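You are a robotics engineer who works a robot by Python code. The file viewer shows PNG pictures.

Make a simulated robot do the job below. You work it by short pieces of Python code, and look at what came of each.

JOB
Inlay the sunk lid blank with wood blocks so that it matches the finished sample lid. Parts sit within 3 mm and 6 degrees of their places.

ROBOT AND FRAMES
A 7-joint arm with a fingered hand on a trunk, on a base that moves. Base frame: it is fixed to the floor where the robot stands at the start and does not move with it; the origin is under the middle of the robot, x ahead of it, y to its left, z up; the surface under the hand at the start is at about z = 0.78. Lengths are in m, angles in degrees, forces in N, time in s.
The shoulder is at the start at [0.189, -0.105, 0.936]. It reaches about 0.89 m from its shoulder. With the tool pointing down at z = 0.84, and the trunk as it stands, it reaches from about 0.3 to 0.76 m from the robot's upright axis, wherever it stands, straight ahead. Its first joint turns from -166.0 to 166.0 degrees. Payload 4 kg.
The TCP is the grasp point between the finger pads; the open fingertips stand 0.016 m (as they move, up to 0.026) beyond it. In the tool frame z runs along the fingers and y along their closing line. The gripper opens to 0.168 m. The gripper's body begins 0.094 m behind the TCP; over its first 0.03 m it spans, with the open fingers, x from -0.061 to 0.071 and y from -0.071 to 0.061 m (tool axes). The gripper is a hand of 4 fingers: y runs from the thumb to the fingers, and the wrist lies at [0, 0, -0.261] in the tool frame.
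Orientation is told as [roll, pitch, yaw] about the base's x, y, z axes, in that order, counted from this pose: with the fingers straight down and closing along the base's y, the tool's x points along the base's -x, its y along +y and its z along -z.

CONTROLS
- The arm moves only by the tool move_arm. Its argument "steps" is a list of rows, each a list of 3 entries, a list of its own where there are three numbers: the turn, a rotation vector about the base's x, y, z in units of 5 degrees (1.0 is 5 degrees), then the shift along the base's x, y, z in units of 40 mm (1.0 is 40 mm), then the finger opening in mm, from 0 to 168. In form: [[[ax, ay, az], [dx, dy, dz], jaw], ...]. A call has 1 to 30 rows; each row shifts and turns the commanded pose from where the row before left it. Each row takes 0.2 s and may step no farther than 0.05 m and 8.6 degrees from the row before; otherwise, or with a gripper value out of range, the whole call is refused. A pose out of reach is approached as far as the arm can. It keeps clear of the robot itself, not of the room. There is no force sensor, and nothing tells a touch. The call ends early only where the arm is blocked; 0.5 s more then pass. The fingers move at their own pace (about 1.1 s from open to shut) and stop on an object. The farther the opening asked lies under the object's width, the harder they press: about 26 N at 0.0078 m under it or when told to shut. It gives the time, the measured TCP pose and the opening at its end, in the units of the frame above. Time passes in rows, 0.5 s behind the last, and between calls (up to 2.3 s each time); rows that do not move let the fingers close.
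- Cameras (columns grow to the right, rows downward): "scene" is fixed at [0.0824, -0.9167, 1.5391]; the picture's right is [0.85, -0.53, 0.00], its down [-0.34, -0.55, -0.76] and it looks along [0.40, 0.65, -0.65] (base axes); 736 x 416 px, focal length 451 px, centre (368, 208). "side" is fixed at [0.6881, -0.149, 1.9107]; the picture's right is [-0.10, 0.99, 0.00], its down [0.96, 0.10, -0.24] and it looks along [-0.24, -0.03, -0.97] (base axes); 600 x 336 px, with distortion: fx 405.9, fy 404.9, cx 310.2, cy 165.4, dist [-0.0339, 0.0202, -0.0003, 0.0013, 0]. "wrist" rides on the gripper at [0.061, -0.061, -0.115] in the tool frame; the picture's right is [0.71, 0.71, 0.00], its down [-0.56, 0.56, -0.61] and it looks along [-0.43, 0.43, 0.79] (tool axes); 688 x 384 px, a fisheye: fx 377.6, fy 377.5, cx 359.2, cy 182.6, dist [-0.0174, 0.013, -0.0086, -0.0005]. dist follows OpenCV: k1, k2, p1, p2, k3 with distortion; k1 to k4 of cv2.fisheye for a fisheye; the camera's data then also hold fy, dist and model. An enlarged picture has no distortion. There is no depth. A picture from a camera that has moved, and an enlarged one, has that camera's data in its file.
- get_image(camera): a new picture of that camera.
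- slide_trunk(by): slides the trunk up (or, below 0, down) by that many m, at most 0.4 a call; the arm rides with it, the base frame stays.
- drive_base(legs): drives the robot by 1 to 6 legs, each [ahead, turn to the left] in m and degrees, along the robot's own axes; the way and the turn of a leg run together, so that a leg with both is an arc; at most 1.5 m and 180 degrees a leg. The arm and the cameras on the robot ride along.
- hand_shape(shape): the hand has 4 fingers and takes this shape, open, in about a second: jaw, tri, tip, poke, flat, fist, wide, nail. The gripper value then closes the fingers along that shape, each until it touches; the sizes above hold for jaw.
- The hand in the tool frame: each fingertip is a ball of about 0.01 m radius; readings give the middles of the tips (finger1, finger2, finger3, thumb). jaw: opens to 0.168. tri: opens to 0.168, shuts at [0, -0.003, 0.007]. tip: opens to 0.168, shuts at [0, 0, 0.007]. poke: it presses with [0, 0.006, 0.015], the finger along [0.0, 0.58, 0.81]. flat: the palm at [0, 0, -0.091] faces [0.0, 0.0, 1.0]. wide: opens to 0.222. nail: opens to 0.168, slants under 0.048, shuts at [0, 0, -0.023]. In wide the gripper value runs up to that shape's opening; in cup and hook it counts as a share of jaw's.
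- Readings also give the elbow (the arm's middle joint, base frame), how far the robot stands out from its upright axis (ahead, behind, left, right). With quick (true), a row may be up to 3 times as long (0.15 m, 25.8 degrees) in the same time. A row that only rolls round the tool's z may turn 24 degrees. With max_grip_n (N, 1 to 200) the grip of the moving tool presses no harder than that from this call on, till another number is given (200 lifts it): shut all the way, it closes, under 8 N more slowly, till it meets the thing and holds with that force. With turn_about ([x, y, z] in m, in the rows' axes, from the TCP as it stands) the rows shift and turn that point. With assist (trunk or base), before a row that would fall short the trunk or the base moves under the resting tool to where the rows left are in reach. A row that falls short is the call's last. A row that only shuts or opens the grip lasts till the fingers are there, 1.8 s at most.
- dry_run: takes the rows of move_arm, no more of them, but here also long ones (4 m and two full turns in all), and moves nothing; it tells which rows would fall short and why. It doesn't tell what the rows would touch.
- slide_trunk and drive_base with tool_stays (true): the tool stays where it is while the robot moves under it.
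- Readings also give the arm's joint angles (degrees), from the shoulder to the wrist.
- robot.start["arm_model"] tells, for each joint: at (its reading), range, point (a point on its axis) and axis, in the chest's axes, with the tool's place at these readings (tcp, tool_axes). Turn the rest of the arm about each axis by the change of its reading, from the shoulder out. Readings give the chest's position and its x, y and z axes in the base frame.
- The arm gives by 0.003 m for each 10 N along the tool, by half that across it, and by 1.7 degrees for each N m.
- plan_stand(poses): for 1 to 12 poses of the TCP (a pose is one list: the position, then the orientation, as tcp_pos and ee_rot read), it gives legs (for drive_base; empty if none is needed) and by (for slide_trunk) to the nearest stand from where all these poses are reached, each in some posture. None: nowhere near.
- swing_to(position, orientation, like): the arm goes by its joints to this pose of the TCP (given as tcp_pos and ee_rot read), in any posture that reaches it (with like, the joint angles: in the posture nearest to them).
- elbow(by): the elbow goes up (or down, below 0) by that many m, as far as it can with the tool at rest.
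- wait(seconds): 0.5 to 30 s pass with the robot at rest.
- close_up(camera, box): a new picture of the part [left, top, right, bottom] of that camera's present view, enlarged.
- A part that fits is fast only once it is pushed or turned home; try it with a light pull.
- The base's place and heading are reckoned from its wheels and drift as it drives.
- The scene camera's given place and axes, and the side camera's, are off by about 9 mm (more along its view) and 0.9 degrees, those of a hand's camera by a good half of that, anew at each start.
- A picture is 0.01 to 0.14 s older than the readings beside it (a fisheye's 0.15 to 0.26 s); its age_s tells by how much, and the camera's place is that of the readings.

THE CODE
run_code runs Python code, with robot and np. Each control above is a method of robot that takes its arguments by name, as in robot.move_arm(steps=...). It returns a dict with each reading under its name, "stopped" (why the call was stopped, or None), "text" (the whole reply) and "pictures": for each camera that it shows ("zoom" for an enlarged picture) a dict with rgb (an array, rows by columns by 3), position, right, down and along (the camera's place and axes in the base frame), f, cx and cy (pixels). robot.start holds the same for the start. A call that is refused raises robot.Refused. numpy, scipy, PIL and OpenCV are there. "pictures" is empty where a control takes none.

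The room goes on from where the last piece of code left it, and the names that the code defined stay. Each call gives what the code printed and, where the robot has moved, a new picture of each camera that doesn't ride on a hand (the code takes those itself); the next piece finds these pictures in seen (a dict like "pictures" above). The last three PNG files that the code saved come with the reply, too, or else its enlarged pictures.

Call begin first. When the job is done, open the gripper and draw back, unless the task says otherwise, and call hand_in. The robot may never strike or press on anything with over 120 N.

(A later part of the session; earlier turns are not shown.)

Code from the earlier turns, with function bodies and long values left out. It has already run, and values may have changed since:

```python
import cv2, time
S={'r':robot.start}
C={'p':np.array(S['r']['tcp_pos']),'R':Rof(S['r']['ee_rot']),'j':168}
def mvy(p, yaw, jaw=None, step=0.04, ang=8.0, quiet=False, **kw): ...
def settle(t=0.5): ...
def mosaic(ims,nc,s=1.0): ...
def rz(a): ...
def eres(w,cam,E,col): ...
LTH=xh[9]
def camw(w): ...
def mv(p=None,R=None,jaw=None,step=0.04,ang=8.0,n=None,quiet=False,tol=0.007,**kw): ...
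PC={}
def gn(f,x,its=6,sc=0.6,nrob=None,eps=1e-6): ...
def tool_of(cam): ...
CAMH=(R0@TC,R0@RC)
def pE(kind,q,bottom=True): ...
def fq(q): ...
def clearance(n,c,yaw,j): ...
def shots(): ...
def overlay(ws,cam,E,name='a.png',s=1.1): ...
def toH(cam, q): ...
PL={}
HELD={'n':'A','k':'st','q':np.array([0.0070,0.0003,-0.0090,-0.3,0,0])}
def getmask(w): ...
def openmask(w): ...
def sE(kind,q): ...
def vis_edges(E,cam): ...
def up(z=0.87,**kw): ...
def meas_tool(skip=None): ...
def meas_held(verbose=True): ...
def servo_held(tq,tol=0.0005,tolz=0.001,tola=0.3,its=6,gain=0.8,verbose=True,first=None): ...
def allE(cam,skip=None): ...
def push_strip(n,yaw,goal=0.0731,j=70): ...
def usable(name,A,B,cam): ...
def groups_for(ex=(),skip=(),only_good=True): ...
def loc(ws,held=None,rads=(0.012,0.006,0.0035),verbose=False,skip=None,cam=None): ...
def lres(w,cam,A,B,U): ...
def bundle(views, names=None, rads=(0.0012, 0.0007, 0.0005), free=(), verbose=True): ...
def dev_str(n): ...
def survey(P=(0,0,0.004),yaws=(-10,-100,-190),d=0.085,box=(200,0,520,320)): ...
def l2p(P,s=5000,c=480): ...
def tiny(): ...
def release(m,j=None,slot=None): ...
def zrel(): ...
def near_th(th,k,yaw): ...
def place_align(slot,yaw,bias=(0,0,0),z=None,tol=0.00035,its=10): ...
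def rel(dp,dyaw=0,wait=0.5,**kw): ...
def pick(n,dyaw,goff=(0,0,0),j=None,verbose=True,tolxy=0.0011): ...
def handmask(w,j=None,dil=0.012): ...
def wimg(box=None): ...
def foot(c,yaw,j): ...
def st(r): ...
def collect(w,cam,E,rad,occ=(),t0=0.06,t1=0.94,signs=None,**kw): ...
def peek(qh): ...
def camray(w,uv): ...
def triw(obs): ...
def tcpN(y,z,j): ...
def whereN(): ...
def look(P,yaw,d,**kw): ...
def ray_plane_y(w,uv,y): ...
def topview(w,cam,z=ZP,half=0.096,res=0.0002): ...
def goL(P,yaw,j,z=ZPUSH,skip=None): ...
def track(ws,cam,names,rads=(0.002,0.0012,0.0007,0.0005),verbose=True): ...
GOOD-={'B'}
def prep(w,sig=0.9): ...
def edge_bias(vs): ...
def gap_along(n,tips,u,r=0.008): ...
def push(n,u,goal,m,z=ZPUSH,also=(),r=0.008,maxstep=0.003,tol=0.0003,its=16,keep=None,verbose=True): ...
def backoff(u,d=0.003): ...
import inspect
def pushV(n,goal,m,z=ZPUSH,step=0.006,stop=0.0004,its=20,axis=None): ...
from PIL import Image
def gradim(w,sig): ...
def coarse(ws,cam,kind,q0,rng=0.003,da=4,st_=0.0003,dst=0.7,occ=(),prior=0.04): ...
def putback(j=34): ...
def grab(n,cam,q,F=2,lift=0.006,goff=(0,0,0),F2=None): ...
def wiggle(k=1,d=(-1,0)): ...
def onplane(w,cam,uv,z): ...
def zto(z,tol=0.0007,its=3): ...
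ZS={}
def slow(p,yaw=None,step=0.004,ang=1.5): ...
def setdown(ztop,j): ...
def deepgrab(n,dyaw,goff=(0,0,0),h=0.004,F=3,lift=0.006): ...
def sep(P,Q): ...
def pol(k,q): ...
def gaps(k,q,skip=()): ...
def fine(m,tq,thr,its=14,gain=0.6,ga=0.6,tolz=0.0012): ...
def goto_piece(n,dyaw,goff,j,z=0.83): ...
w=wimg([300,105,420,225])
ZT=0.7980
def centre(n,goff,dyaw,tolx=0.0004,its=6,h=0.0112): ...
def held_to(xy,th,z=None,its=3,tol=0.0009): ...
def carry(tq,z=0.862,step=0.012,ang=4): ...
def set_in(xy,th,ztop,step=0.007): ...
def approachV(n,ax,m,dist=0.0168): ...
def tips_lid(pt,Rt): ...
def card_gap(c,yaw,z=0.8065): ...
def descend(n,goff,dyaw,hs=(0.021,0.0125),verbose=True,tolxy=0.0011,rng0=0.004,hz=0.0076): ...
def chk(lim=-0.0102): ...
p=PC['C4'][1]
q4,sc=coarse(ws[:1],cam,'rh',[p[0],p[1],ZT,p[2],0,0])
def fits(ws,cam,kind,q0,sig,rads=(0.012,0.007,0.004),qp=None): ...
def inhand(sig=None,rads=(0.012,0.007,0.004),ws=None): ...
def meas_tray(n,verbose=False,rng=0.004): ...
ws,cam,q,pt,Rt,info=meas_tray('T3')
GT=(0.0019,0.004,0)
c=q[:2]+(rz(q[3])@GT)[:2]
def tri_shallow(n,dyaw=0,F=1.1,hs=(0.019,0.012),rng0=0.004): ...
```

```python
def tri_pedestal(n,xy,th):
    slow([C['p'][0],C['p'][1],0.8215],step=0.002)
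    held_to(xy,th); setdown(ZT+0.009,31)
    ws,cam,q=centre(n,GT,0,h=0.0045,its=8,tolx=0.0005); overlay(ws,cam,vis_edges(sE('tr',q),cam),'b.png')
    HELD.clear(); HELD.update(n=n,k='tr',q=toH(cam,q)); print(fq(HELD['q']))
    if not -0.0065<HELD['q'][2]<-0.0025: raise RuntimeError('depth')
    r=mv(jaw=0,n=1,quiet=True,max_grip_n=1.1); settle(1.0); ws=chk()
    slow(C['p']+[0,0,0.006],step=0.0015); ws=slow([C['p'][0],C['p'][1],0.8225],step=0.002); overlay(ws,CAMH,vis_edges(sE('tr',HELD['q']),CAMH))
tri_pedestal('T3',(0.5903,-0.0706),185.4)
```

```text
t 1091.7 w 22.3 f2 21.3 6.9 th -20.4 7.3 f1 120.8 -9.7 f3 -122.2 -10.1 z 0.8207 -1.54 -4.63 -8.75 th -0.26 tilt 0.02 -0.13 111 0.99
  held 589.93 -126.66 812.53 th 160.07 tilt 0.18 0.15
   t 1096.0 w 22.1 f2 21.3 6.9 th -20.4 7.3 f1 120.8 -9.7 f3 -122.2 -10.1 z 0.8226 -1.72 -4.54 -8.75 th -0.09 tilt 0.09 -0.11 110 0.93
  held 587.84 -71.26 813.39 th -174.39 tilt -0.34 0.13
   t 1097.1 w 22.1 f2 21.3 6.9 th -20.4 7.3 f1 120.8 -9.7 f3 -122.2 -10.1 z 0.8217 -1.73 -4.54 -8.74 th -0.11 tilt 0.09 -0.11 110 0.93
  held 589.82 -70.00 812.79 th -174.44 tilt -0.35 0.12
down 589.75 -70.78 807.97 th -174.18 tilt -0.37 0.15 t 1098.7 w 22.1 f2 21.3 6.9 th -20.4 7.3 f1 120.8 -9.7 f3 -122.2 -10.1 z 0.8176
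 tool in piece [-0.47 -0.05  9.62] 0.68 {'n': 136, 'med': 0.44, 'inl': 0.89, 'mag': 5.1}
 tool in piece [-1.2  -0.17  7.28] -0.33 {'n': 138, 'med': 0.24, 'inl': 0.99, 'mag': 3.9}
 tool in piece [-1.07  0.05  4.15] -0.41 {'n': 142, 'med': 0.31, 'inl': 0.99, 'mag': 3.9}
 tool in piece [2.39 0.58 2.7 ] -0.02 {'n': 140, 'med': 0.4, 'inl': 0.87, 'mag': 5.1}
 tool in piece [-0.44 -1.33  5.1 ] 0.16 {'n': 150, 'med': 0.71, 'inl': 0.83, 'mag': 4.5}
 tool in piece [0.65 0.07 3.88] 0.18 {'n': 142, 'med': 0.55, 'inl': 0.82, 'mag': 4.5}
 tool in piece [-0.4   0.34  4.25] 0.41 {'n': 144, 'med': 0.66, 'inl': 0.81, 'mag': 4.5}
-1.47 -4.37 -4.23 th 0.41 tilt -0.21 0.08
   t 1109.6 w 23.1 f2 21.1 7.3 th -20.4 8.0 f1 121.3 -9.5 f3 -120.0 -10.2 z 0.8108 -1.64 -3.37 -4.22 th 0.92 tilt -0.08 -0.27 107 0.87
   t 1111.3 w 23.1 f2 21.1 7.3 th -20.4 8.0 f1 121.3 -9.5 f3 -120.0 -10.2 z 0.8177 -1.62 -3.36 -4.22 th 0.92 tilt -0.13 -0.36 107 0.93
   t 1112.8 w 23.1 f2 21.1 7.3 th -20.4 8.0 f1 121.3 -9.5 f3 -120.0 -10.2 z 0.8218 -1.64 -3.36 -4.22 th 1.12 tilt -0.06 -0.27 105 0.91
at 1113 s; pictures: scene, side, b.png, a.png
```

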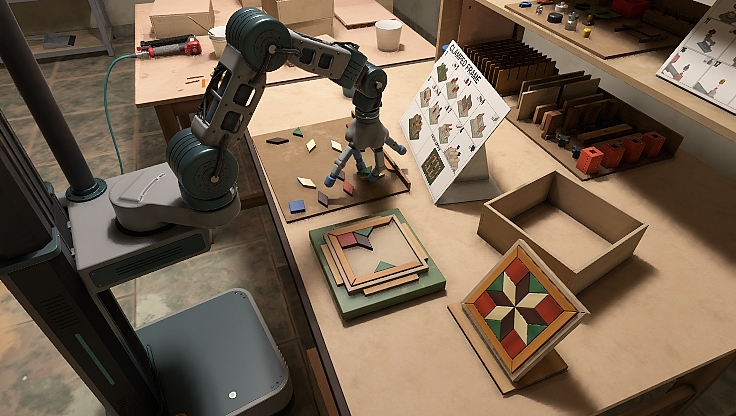

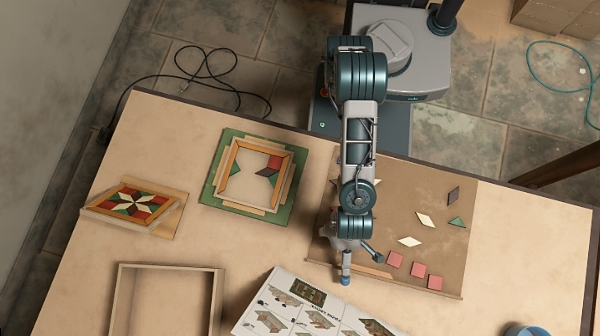

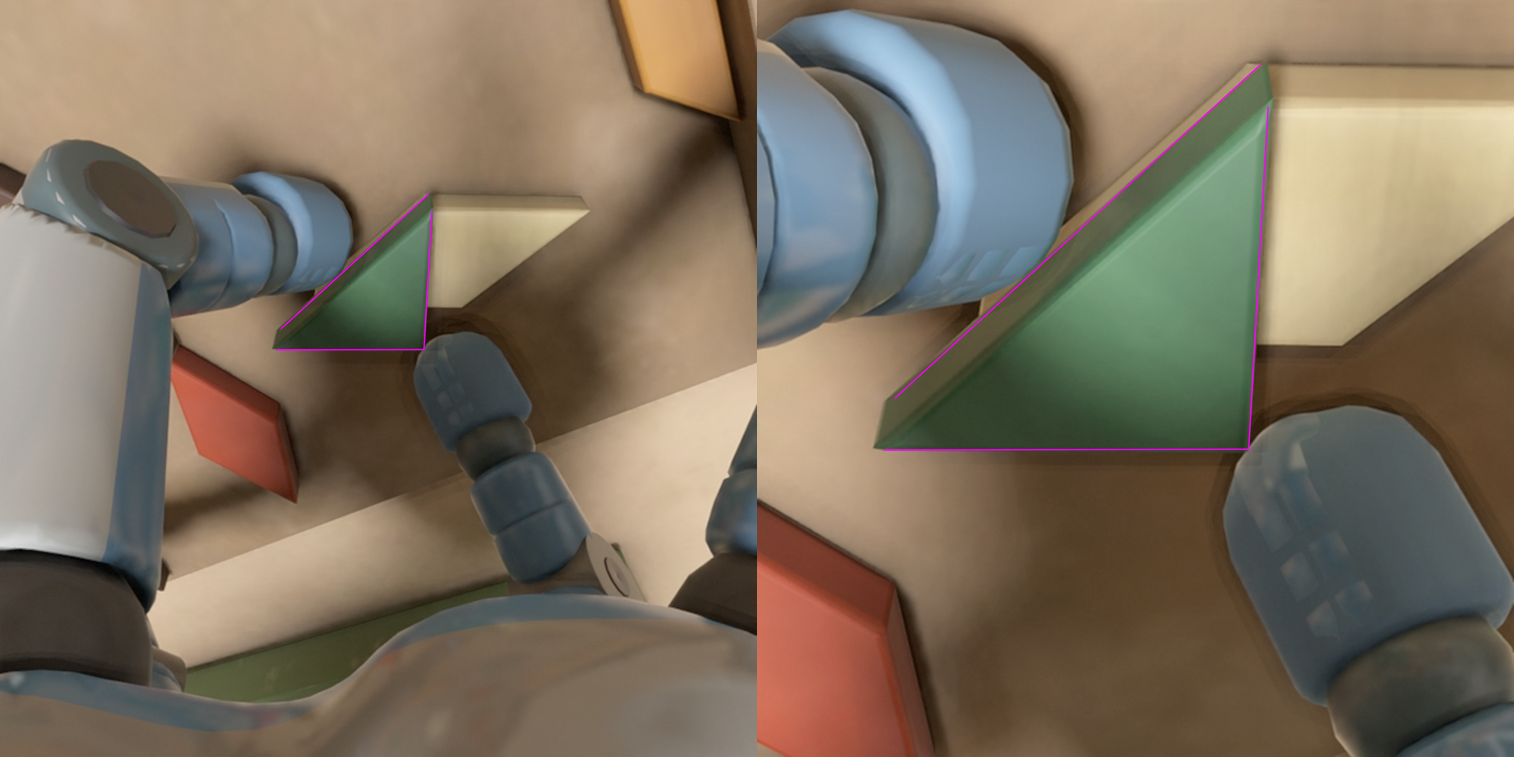

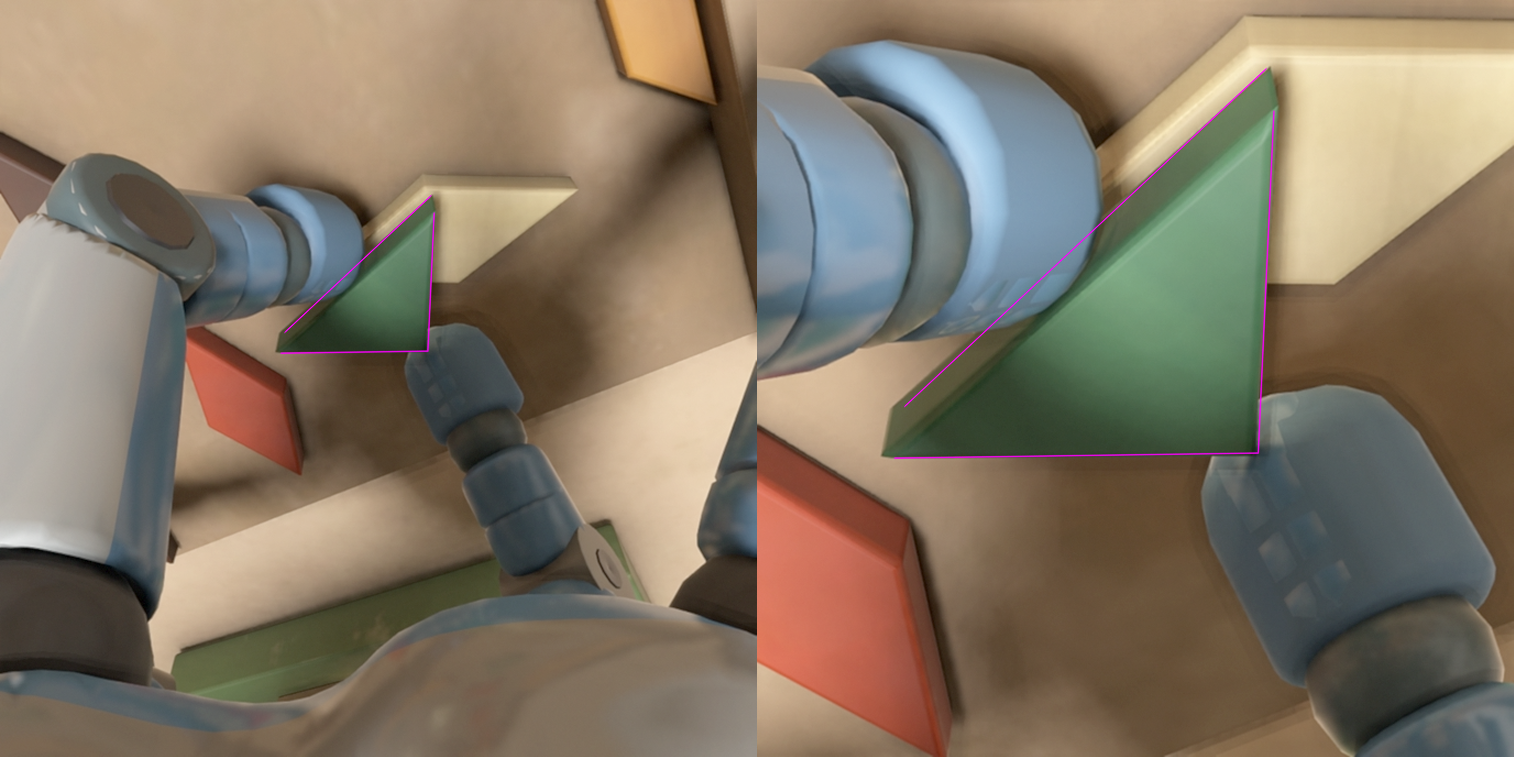

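```python
m=set_in((-0.033,-0.017),-90,0.0090)
ws2,cam2=release(m,j=31,slot='tr2'); ZS.pop('T3',None); rel([0,0,0.012],step=0.004,wait=0)
```

```text
t 1118.2 w 23.1 f2 21.1 7.3 th -20.4 8.0 f1 121.3 -9.5 f3 -120.0 -10.2 z 0.8229 -1.56 -3.45 -4.21 th 1.27 tilt -0.05 -0.22 105 0.86
   t 1121.8 w 23.1 f2 21.1 7.3 th -20.4 8.0 f1 121.3 -9.5 f3 -120.0 -10.2 z 0.8613 -1.30 -3.51 -4.21 th 0.76 tilt -0.12 -0.22 107 0.87
yaw -100.9 t 1132.1 w 23.1 f2 21.1 7.3 th -20.4 8.0 f1 121.3 -9.5 f3 -120.0 -10.2 z 0.8613 [76.3, -46.4, 17.6, 106.9, 0.2, 55.3, -20.0]
 lid -31.58 -16.64 23.01 th -89.36 tilt -0.41 -0.16 | hand -1.49 -3.36 -4.20 0.9 107 0.89
 lid -32.48 -16.33 20.89 th -89.98 tilt -0.41 -0.15 | hand -1.48 -3.35 -4.20 0.8 107 0.92
 lid -32.56 -17.34 11.17 th -89.49 tilt -0.30 -0.22 | hand -1.53 -3.39 -4.20 1.3 105 0.9
 lid -33.65 -17.03 9.02 th -89.94 tilt -0.37 -0.15 | hand -1.54 -3.45 -4.20 1.3 105 0.93
T3 -33.81 -16.51 4.00 th -89.96 tilt 0.00 0.00 n 127 med 0.16 inl 1.00 | off 22.38 -16.51 (27.81) 0.04 deg
 release shift in hand axes -0.53 -0.19, -0.03 deg; fall 5.0; cam moved [ 0.07 -0.05  0.05]
at 1140 s; pictures: scene, side, b.png
```

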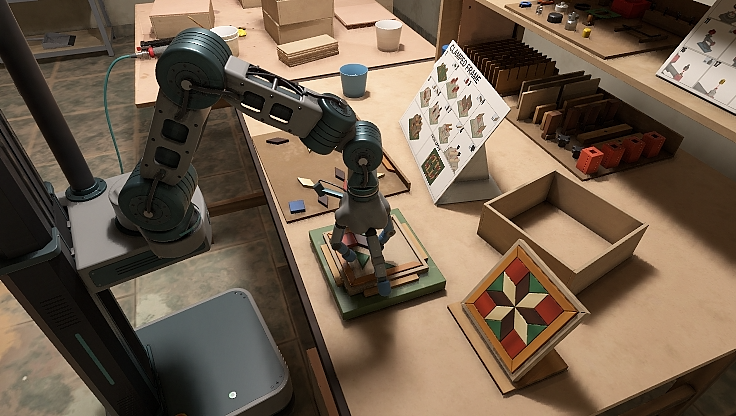

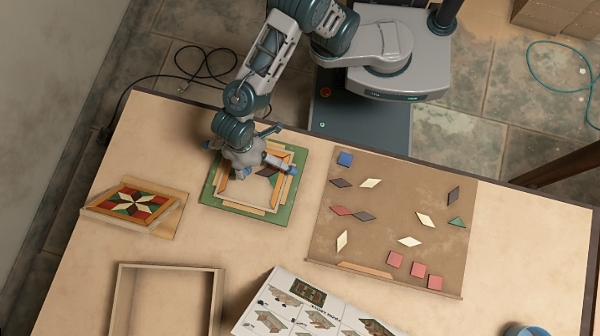

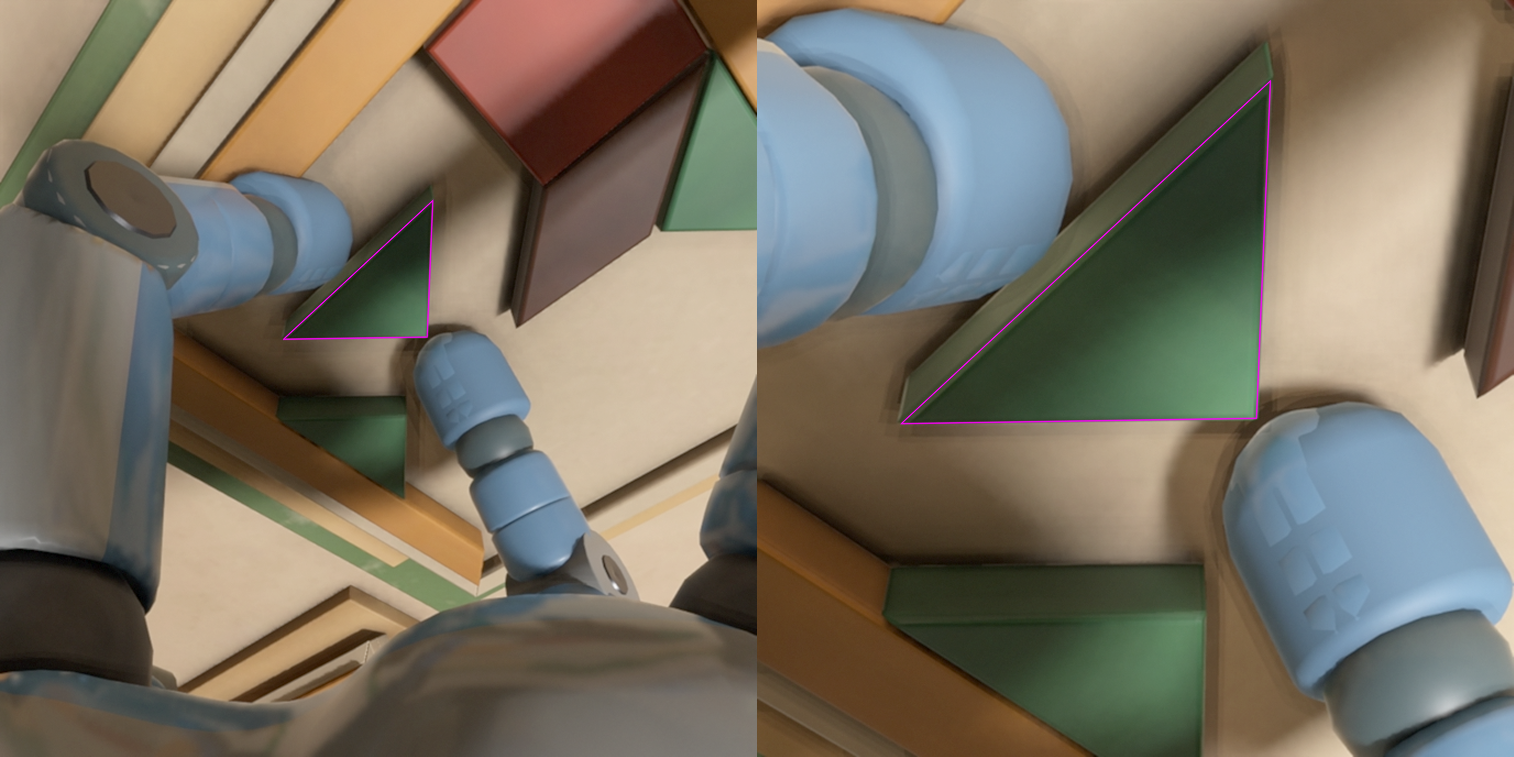

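```python
u=np.array([-1,1])/np.sqrt(2); P=PL['T3'][1][:2]-u*0.0255
m=goL(P,LTH-45,3,skip='T3'); track(m[0],m[1],['T3'])
q=PL['T3'][1]; goal=np.array([q[0]+q[1],0.0])@u
m=push('T3',u,goal-0.0002,m,maxstep=0.005,its=10,r=0.0088)
overlay(m[0],m[1],pE('tr',PL['T3'][1],False)); backoff(u)
```

```text
at [-16.37 -34.31  15.8 ] {'n': 398, 'med': 0.39, 'inl': 0.77, 'dx': array([-1.01,  0.3 ,  0.89, -0.05, -0.97, -1.22])}
T3 -33.70 -16.79 4.00 th -89.97 tilt 0.00 0.00 n 107 med 0.06 inl 1.00 | off 22.48 -16.79 (28.06) 0.03 deg
 tool [-19.4 -30.9  15.2] gap -0.0 lag 1.1 -> -35.43 -15.25 4.00 th -89.09 tilt  | off 20.75 -15.25 (25.75) 0.91 deg
 tool [-24.  -26.7  15.4] gap 0.3 lag -0.1 -> -40.25 -10.87 4.00 th -89.10 tilt  | off 15.93 -10.87 (19.28) 0.90 deg
 tool [-26.9 -24.   13.9] gap 0.4 lag 0.9 -> -43.08 -7.97 4.00 th -89.26 tilt 0 | off 13.10 -7.97 (15.33) 0.74 deg
 tool [-30.  -20.4  15.9] gap -0.4 lag 1.2 -> -45.96 -5.27 4.00 th -89.10 tilt 0 | off 10.23 -5.27 (11.51) 0.90 deg
 tool [-33.3 -16.4  15.6] gap -0.2 lag 0.1 -> -49.65 -1.51 4.00 th -89.15 tilt 0 | off 6.53 -1.51 (6.70) 0.85 deg
 tool [-34.2 -16.1  16.5] gap -0.7 lag 0.2 -> -49.93 -1.29 4.00 th -89.18 tilt 0 | off 6.25 -1.29 (6.38) 0.82 deg
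 tool [-35.1 -15.9  15.4] gap -0.1 lag -0.0 -> -51.10 -0.32 4.00 th -89.29 tilt 0 | off 5.08 -0.32 (5.09) 0.71 deg
at 1182 s; pictures: scene, side, a.png
```

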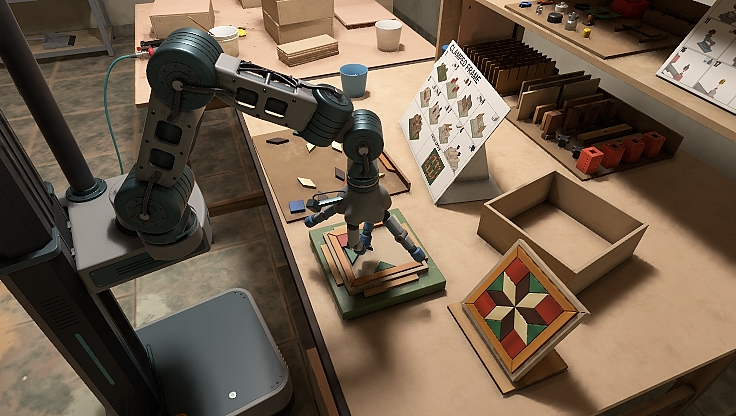

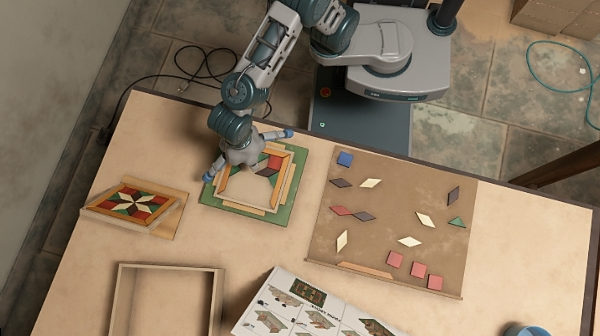

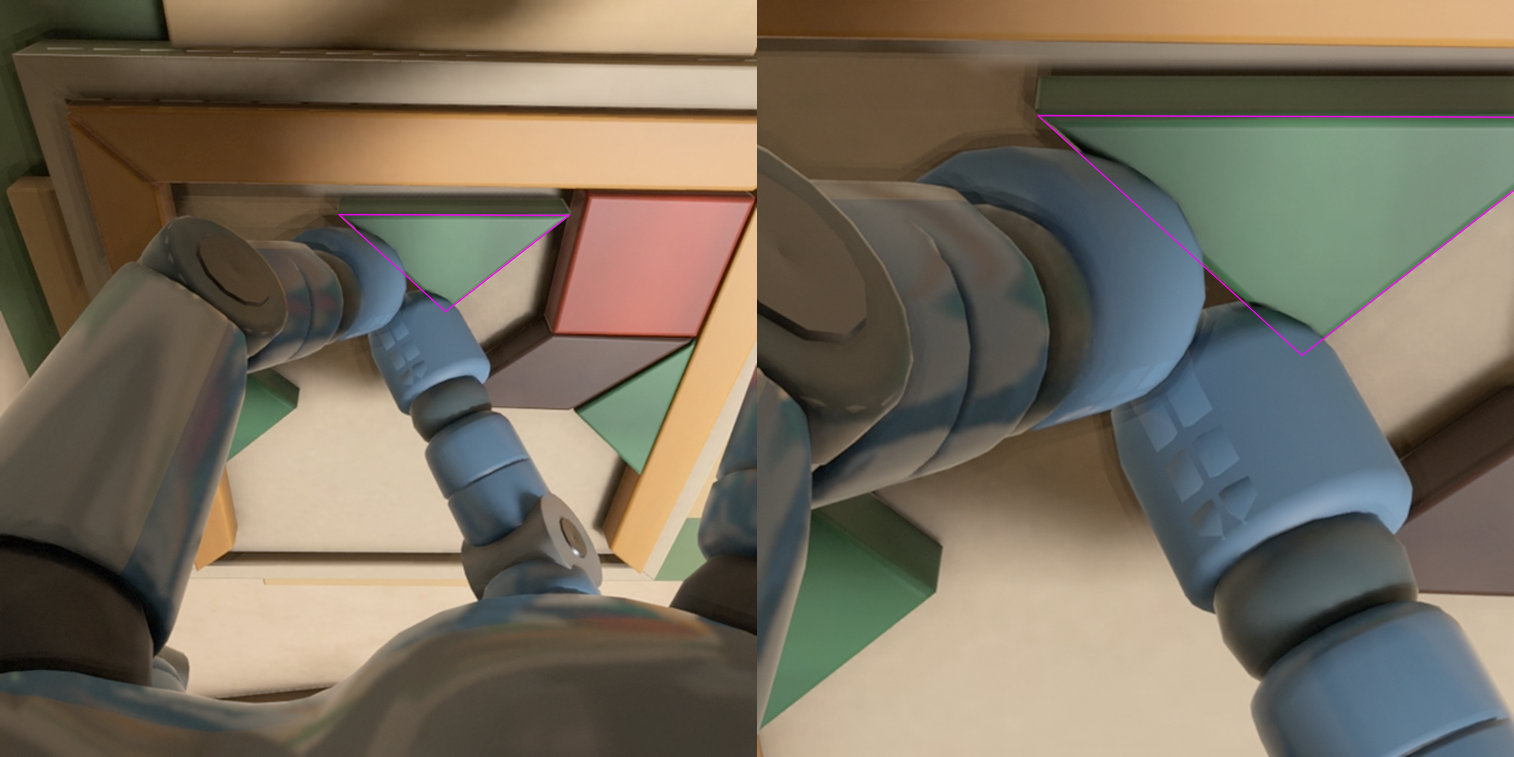

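```python
m=goL([-0.0285,PL['T3'][1][1]+0.0002],LTH,4,skip='T3'); track(m[0],m[1],['T3'])
m=approachV('T3',(-1,0),m,dist=0.0195)
m=pushV('T3',(-0.0570,0.0),m,axis=(-1,0),step=0.002,stop=0.0004,its=9)
overlay(m[0],m[1],pE('tr',PL['T3'][1],False)); backoff((-1,0),0.002); GOOD.add('T3')
```

```text
at [-28.99  -0.23  16.01] {'n': 412, 'med': 0.43, 'inl': 0.73, 'dx': array([-0.47,  0.5 ,  1.1 ,  0.45, -3.23,  0.37])}
T3 -51.98 0.47 4.00 th -89.40 tilt 0.00 0.00 n 103 med 0.30 inl 0.88 | off 4.20 0.47 (4.22) 0.60 deg
T3 -52.85 1.19 4.00 th -88.73 tilt 0.00 0.00 n 91 med 0.24 inl 0.89 | off 3.33 1.19 (3.54) 1.27 deg
 tool [-35.2   0.9  15.5] rel [-19.6  -0.8] -54.76 0.09 4.00 th -90.00 tilt 0. | off 1.42 0.09 (1.42) 0.00 deg
 tool [-36.4   0.5  16.4] rel [-19.3  -0.6] -55.74 -0.16 4.00 th -91.57 tilt 0 | off 0.44 -0.16 (0.47) -1.57 deg
 tool [-37.3   0.6  15.3] rel [-19.8  -1.1] -57.13 -0.50 4.00 th -91.88 tilt 0 | off -0.95 -0.50 (1.07) -1.88 deg
at 1197 s; pictures: scene, side, a.png
```

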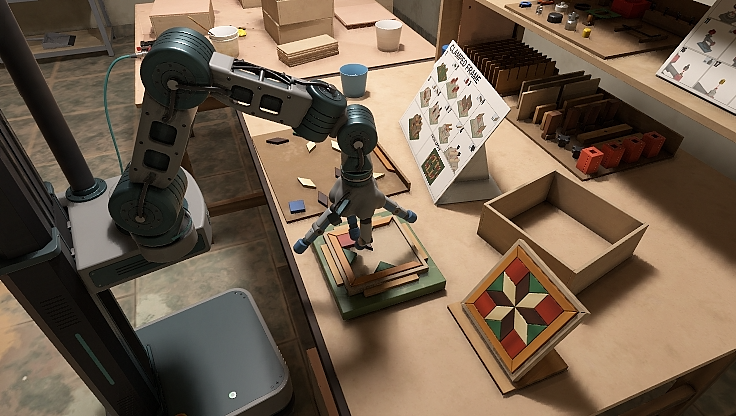

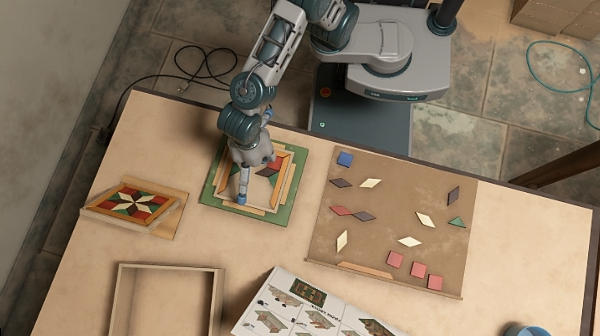

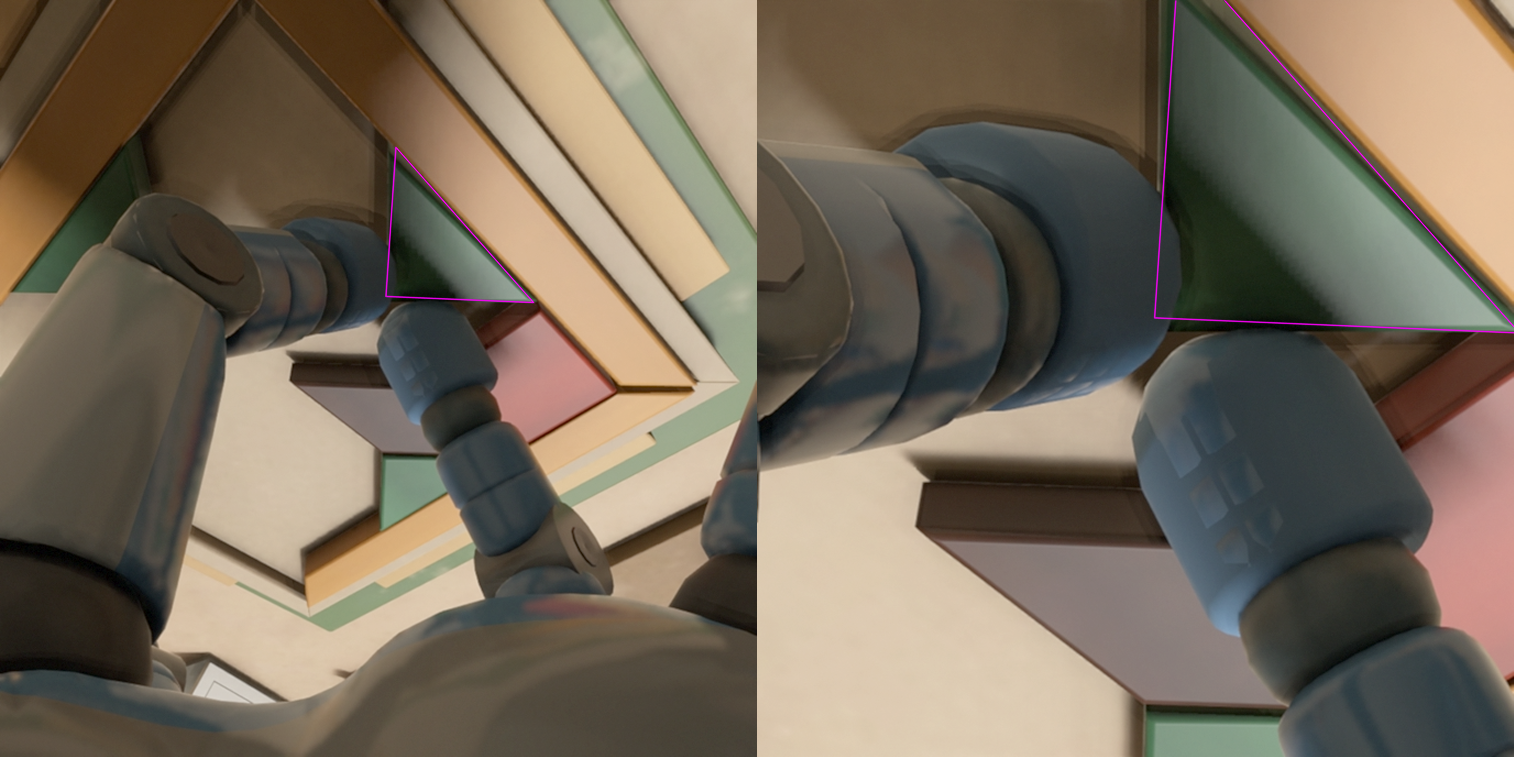

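```python
PL['T3'][1][:2]=[-0.0562,0.0002]; PL['T3'][1][3]=-90
up(0.875); vs=survey(); bundle(vs,rads=(0.0015,0.001,0.0007,0.0005))
def showtop(vs,name='a.png',res=0.00025):
    ims=[]
    for w,cam,_ in vs:
        a=topview(w,cam,res=res).copy(); n=a.shape[0]
        for nm,(k,q) in PL.items():
            P=pol(k,q); uv=np.c_[P[:,0]/res+n/2-0.5,-P[:,1]/res+n/2-0.5]; cv2.polylines(a,[np.round(uv*8).astype(np.int32)],True,(255,0,255),1,cv2.LINE_AA,3)
        ims.append(a)
    Image.fromarray(mosaic(ims,min(len(ims),2 if len(ims)==4 else 3))).save(name)
showtop(vs,res=0.0003)
```

```text
Traceback (most recent call last):
  File "code46", line 87, in survey
    w=lookl(P,y,d,box); vs.append([w,loc([w]),False])
                                     ~~~^^^^^
  File "code46", line 27, in loc
    cols=[(w,E,collect(w,c,E,max(2.0,rr*w['f']),occ=o,mask=getmask(w))) for w in ws for _,E,o in G]; cols=[c_ for c_ in cols if c_[2]]
                                                           ~~~~~~~^^^
  File "code32", line 6, in getmask
    w['mask']=handmask(w) if w['jaw']<100 else openmask(w)
                                               ~~~~~~~~^^^
  File "code32", line 11, in openmask
    Q=(np.array(P,float)-[T0['cx'],T0['cy']])/T0['f']*w['f']+[w['cx'],w['cy']]; cv2.fillPoly(m,[np.round(Q).astype(np.int32)],1)
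                          ~~^^^^^^
IndexError: invalid index to scalar variable.
at 1199 s; pictures: scene, side, 2614_zoom.png
```

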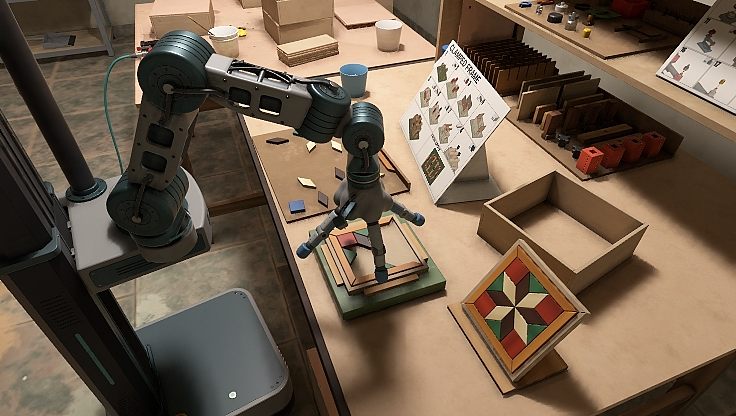

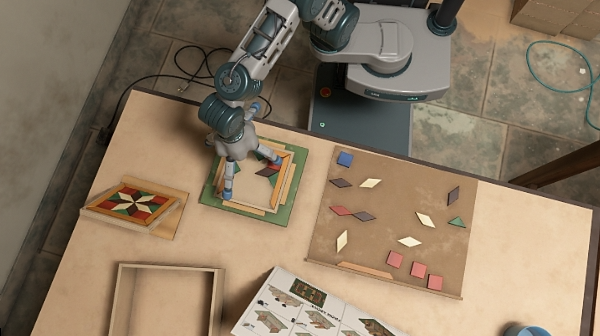

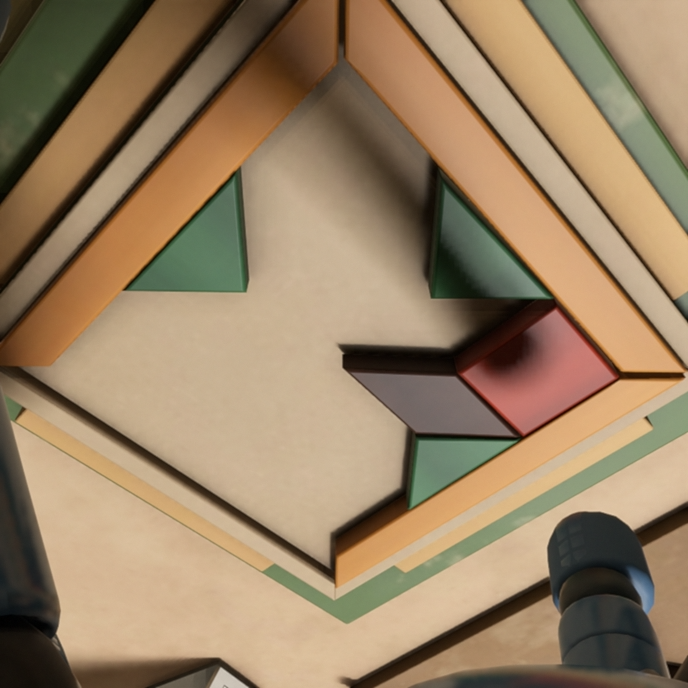

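```python
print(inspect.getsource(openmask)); print(repr(T0)[:200]); w=wimg((200,0,520,320)); print({k:w[k] for k in ('f','cx','cy')},w['rgb'].shape); tiny()
```

```text
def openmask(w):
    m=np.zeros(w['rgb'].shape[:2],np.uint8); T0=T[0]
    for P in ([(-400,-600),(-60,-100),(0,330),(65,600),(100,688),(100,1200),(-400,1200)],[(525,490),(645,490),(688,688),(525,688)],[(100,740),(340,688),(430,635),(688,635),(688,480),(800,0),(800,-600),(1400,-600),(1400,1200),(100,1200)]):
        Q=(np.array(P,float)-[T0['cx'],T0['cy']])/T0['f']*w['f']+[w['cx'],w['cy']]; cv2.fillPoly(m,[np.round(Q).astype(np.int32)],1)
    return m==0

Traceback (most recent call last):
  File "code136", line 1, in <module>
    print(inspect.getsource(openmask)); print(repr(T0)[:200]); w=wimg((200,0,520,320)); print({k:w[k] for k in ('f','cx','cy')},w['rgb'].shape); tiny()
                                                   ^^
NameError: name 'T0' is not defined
at 1199 s; pictures: none, as the robot has not moved
```

```python
w=wimg((200,0,520,320)); _T0={k:w[k] for k in ('f','cx','cy')}
def openmask(w):
    m=np.zeros(w['rgb'].shape[:2],np.uint8)
    for P in ([(-400,-600),(-60,-100),(0,330),(70,600),(105,688),(100,1200),(-400,1200)],[(530,495),(660,495),(688,688),(530,688)],[(100,740),(340,688),(430,650),(688,650),(688,480),(800,0),(800,-600),(1400,-600),(1400,1200),(100,1200)]):
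        Q=(np.array(P,float)-[_T0['cx'],_T0['cy']])/_T0['f']*w['f']+[w['cx'],w['cy']]; cv2.fillPoly(m,[np.round(Q).astype(np.int32)],1)
    return m==0
def showtop(vs,name='a.png',res=0.00025,lines=True):
    ims=[]
    for w,cam,_ in vs:
        a=topview(w,cam,res=res).copy(); n=a.shape[0]
        for nm,(k,q) in (PL.items() if lines else ()):
            P=pol(k,q); uv=np.c_[P[:,0]/res+n/2-0.5,-P[:,1]/res+n/2-0.5]; cv2.polylines(a,[np.round(uv*8).astype(np.int32)],True,(255,0,255),1,cv2.LINE_AA,3)
        ims.append(a)
    Image.fromarray(mosaic(ims,min(len(ims),2 if len(ims)==4 else 3))).save(name)
vs=survey(); bundle(vs,rads=(0.0015,0.001,0.0007,0.0005)); showtop(vs,res=0.0003)
# which globals do my helpers rely on?
import builtins
used=set()
for k_,v_ in list(globals().items()):
    if inspect.isfunction(v_) and v_.__globals__ is globals():
        stack=[v_.__code__]
        while stack:
            co=stack.pop(); import dis
            used|={i.argval for i in dis.get_instructions(co) if i.opname=='LOAD_GLOBAL'}; stack+=[c_ for c_ in co.co_consts if hasattr(c_,'co_code')]
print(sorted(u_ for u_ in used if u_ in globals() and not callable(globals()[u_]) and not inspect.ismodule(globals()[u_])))
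```

```text
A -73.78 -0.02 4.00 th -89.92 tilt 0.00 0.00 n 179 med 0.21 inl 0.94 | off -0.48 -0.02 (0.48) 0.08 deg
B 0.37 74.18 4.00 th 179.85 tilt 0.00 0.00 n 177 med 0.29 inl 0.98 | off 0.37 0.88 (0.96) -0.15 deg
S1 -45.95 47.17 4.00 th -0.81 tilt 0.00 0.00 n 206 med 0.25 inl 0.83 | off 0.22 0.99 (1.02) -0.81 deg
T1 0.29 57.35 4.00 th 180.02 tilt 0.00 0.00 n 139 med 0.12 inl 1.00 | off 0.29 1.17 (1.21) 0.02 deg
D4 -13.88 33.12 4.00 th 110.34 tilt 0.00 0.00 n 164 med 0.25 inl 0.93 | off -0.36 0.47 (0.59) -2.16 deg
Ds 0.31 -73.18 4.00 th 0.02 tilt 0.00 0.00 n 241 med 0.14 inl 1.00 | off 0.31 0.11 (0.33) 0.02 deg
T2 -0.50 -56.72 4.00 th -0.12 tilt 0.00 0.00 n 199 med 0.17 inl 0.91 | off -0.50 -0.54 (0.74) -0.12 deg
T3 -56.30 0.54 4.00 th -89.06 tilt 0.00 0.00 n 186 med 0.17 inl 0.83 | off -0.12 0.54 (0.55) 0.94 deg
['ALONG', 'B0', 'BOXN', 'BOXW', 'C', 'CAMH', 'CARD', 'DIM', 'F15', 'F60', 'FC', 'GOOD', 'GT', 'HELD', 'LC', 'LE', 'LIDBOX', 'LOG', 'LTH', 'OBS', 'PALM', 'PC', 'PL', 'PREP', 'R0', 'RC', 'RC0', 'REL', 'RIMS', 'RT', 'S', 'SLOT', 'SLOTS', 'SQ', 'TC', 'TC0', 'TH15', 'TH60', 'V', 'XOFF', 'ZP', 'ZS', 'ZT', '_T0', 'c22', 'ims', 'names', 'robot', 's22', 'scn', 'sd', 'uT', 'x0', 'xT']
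at 1207 s; pictures: scene, side, a.png
```

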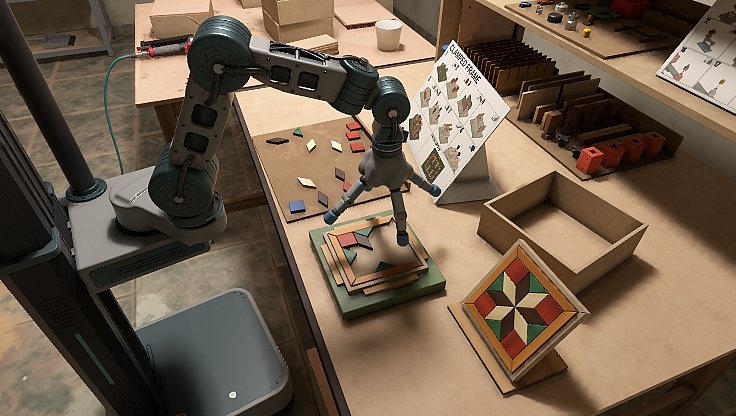

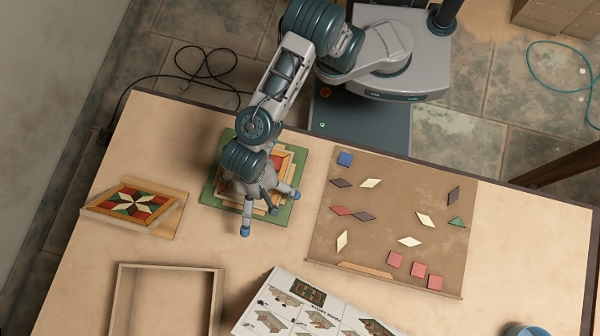

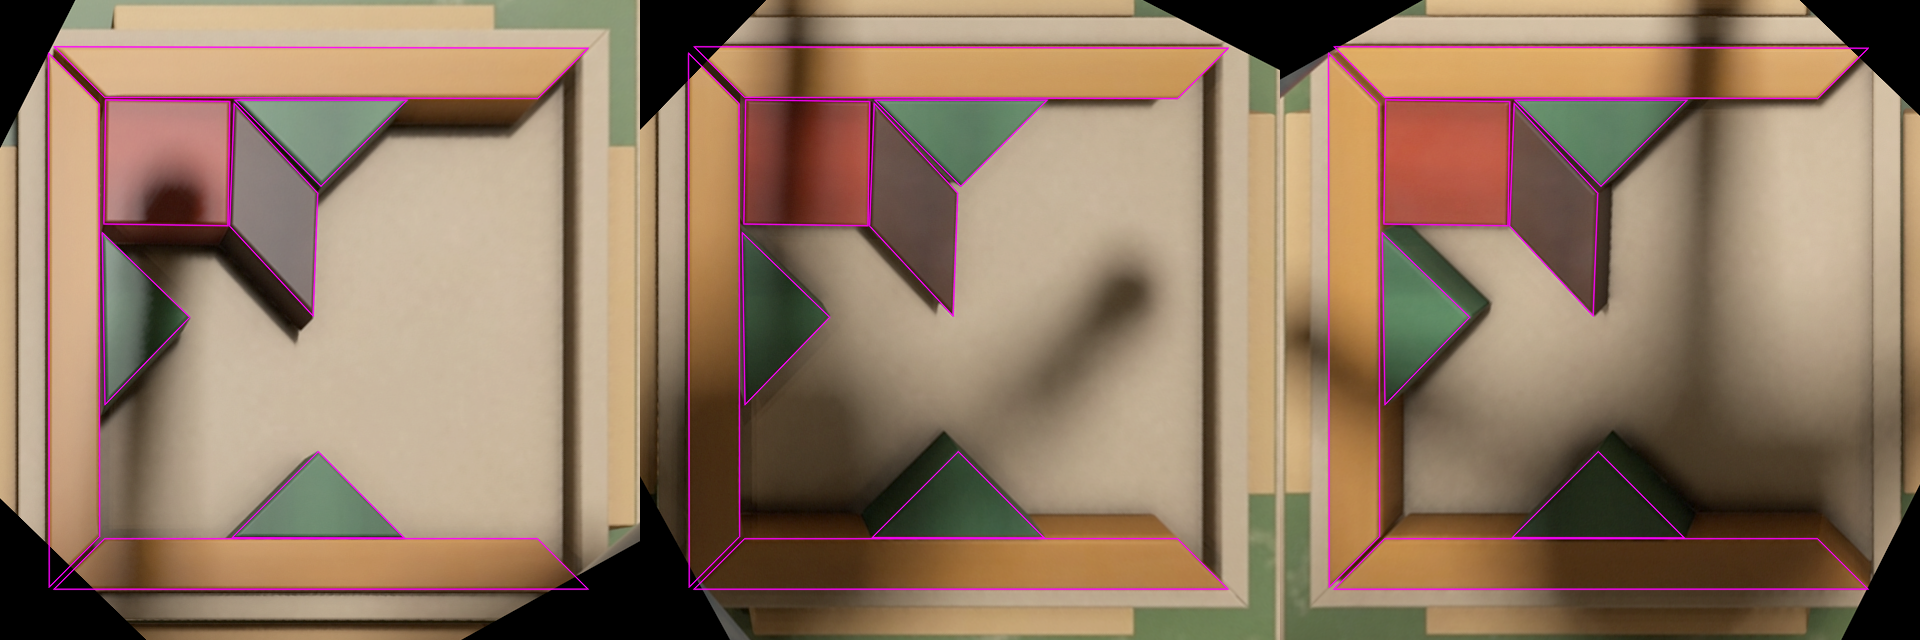

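```python
def gof(dyaw,x=0.0014): return rz(dyaw)@np.array([x,0,0])
def pick(n,dyaw,j=None,F=2,**kw):
    j=j or {'sq':45,'rh':34,'st':24}[PC[n][0]]; g=gof(dyaw); p=PC[n][1]
    print('card',card_gap(p[:2],p[2]+dyaw)); assert min(card_gap(p[:2],p[2]+dyaw))>8
    goto_piece(n,dyaw,g,j); ws,cam,q=descend(n,g,dyaw,hz=0.0076,**kw); return grab(n,cam,q,F=F,goff=g)
up(0.87); print(clearance('S2',PC['S2'][1][:2],PC['S2'][1][2],45))
qh,info=pick('S2',0)
```

```text
[(np.float64(4.3), 'S3'), (np.float64(31.3), 'Cs'), (np.float64(36.8), 'C3')]
card [234, 23, 221, 27, 226, 73, 215]
clear [(4.4, 'S3'), (29.9, 'Cs'), (38.2, 'C3')] yaw -17.9
 tool in piece [ 4.63  3.61 31.88] 0.64 z 0.8300 jump [-2.5  0.5 -0. ] 142 0.98
 tool in piece [ 0.89  0.81 21.23] 0.12 z 0.8201 jump [ 1.3  0.6 -0. ] 168 0.9
 tool in piece [ 1.9   0.58 12.06] 0.05 z 0.8104 jump [-0.8 -1.   0.1] 169 0.85
 tool in piece [ 0.27  0.46 12.85] 0.06 z 0.8116 jump [-0.3  0.9  0. ] 167 0.87
 tool in piece [ 0.36 -0.41  8.02] 0.11 z 0.8062 jump [ 0.1 -0.5 -0.1] 174 0.88
 shut t 1221.8 w 39.8 f2 28.1 6.1 th -27.5 6.3 f1 115.3 -6.1 f3 -116.0 -6.3 z 0.8060
    -1.83 -0.06 -7.57 th -0.01 tilt -0.11 0.67 {'n': 134, 'med': 0.24, 'inl': 0.87, 'mag': 7.0}
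 ease t 1224.4 w 36.2 f2 26.0 6.2 th -26.4 6.1 f1 115.3 -6.1 f3 -116.0 -6.3 z 0.8109 -1.91 -0.06 -9.88 th 0.03 tilt -0.19 0.72 {'n': 132, 'med': 0.27, 'inl': 0.82, 'mag': 7.1}
 lift t 1226.0 w 12.7 f2 19.1 8.4 th -17.6 8.0 f1 124.5 -13.2 f3 -123.8 -11.8 z 0.8165 -1.34 -1.22 -9.92 th -1.04 tilt -0.01 0.53 {'n': 60, 'med': 0.46, 'inl': 0.77, 'mag': 7.4}
at 1226 s; pictures: scene, side, a.png
```

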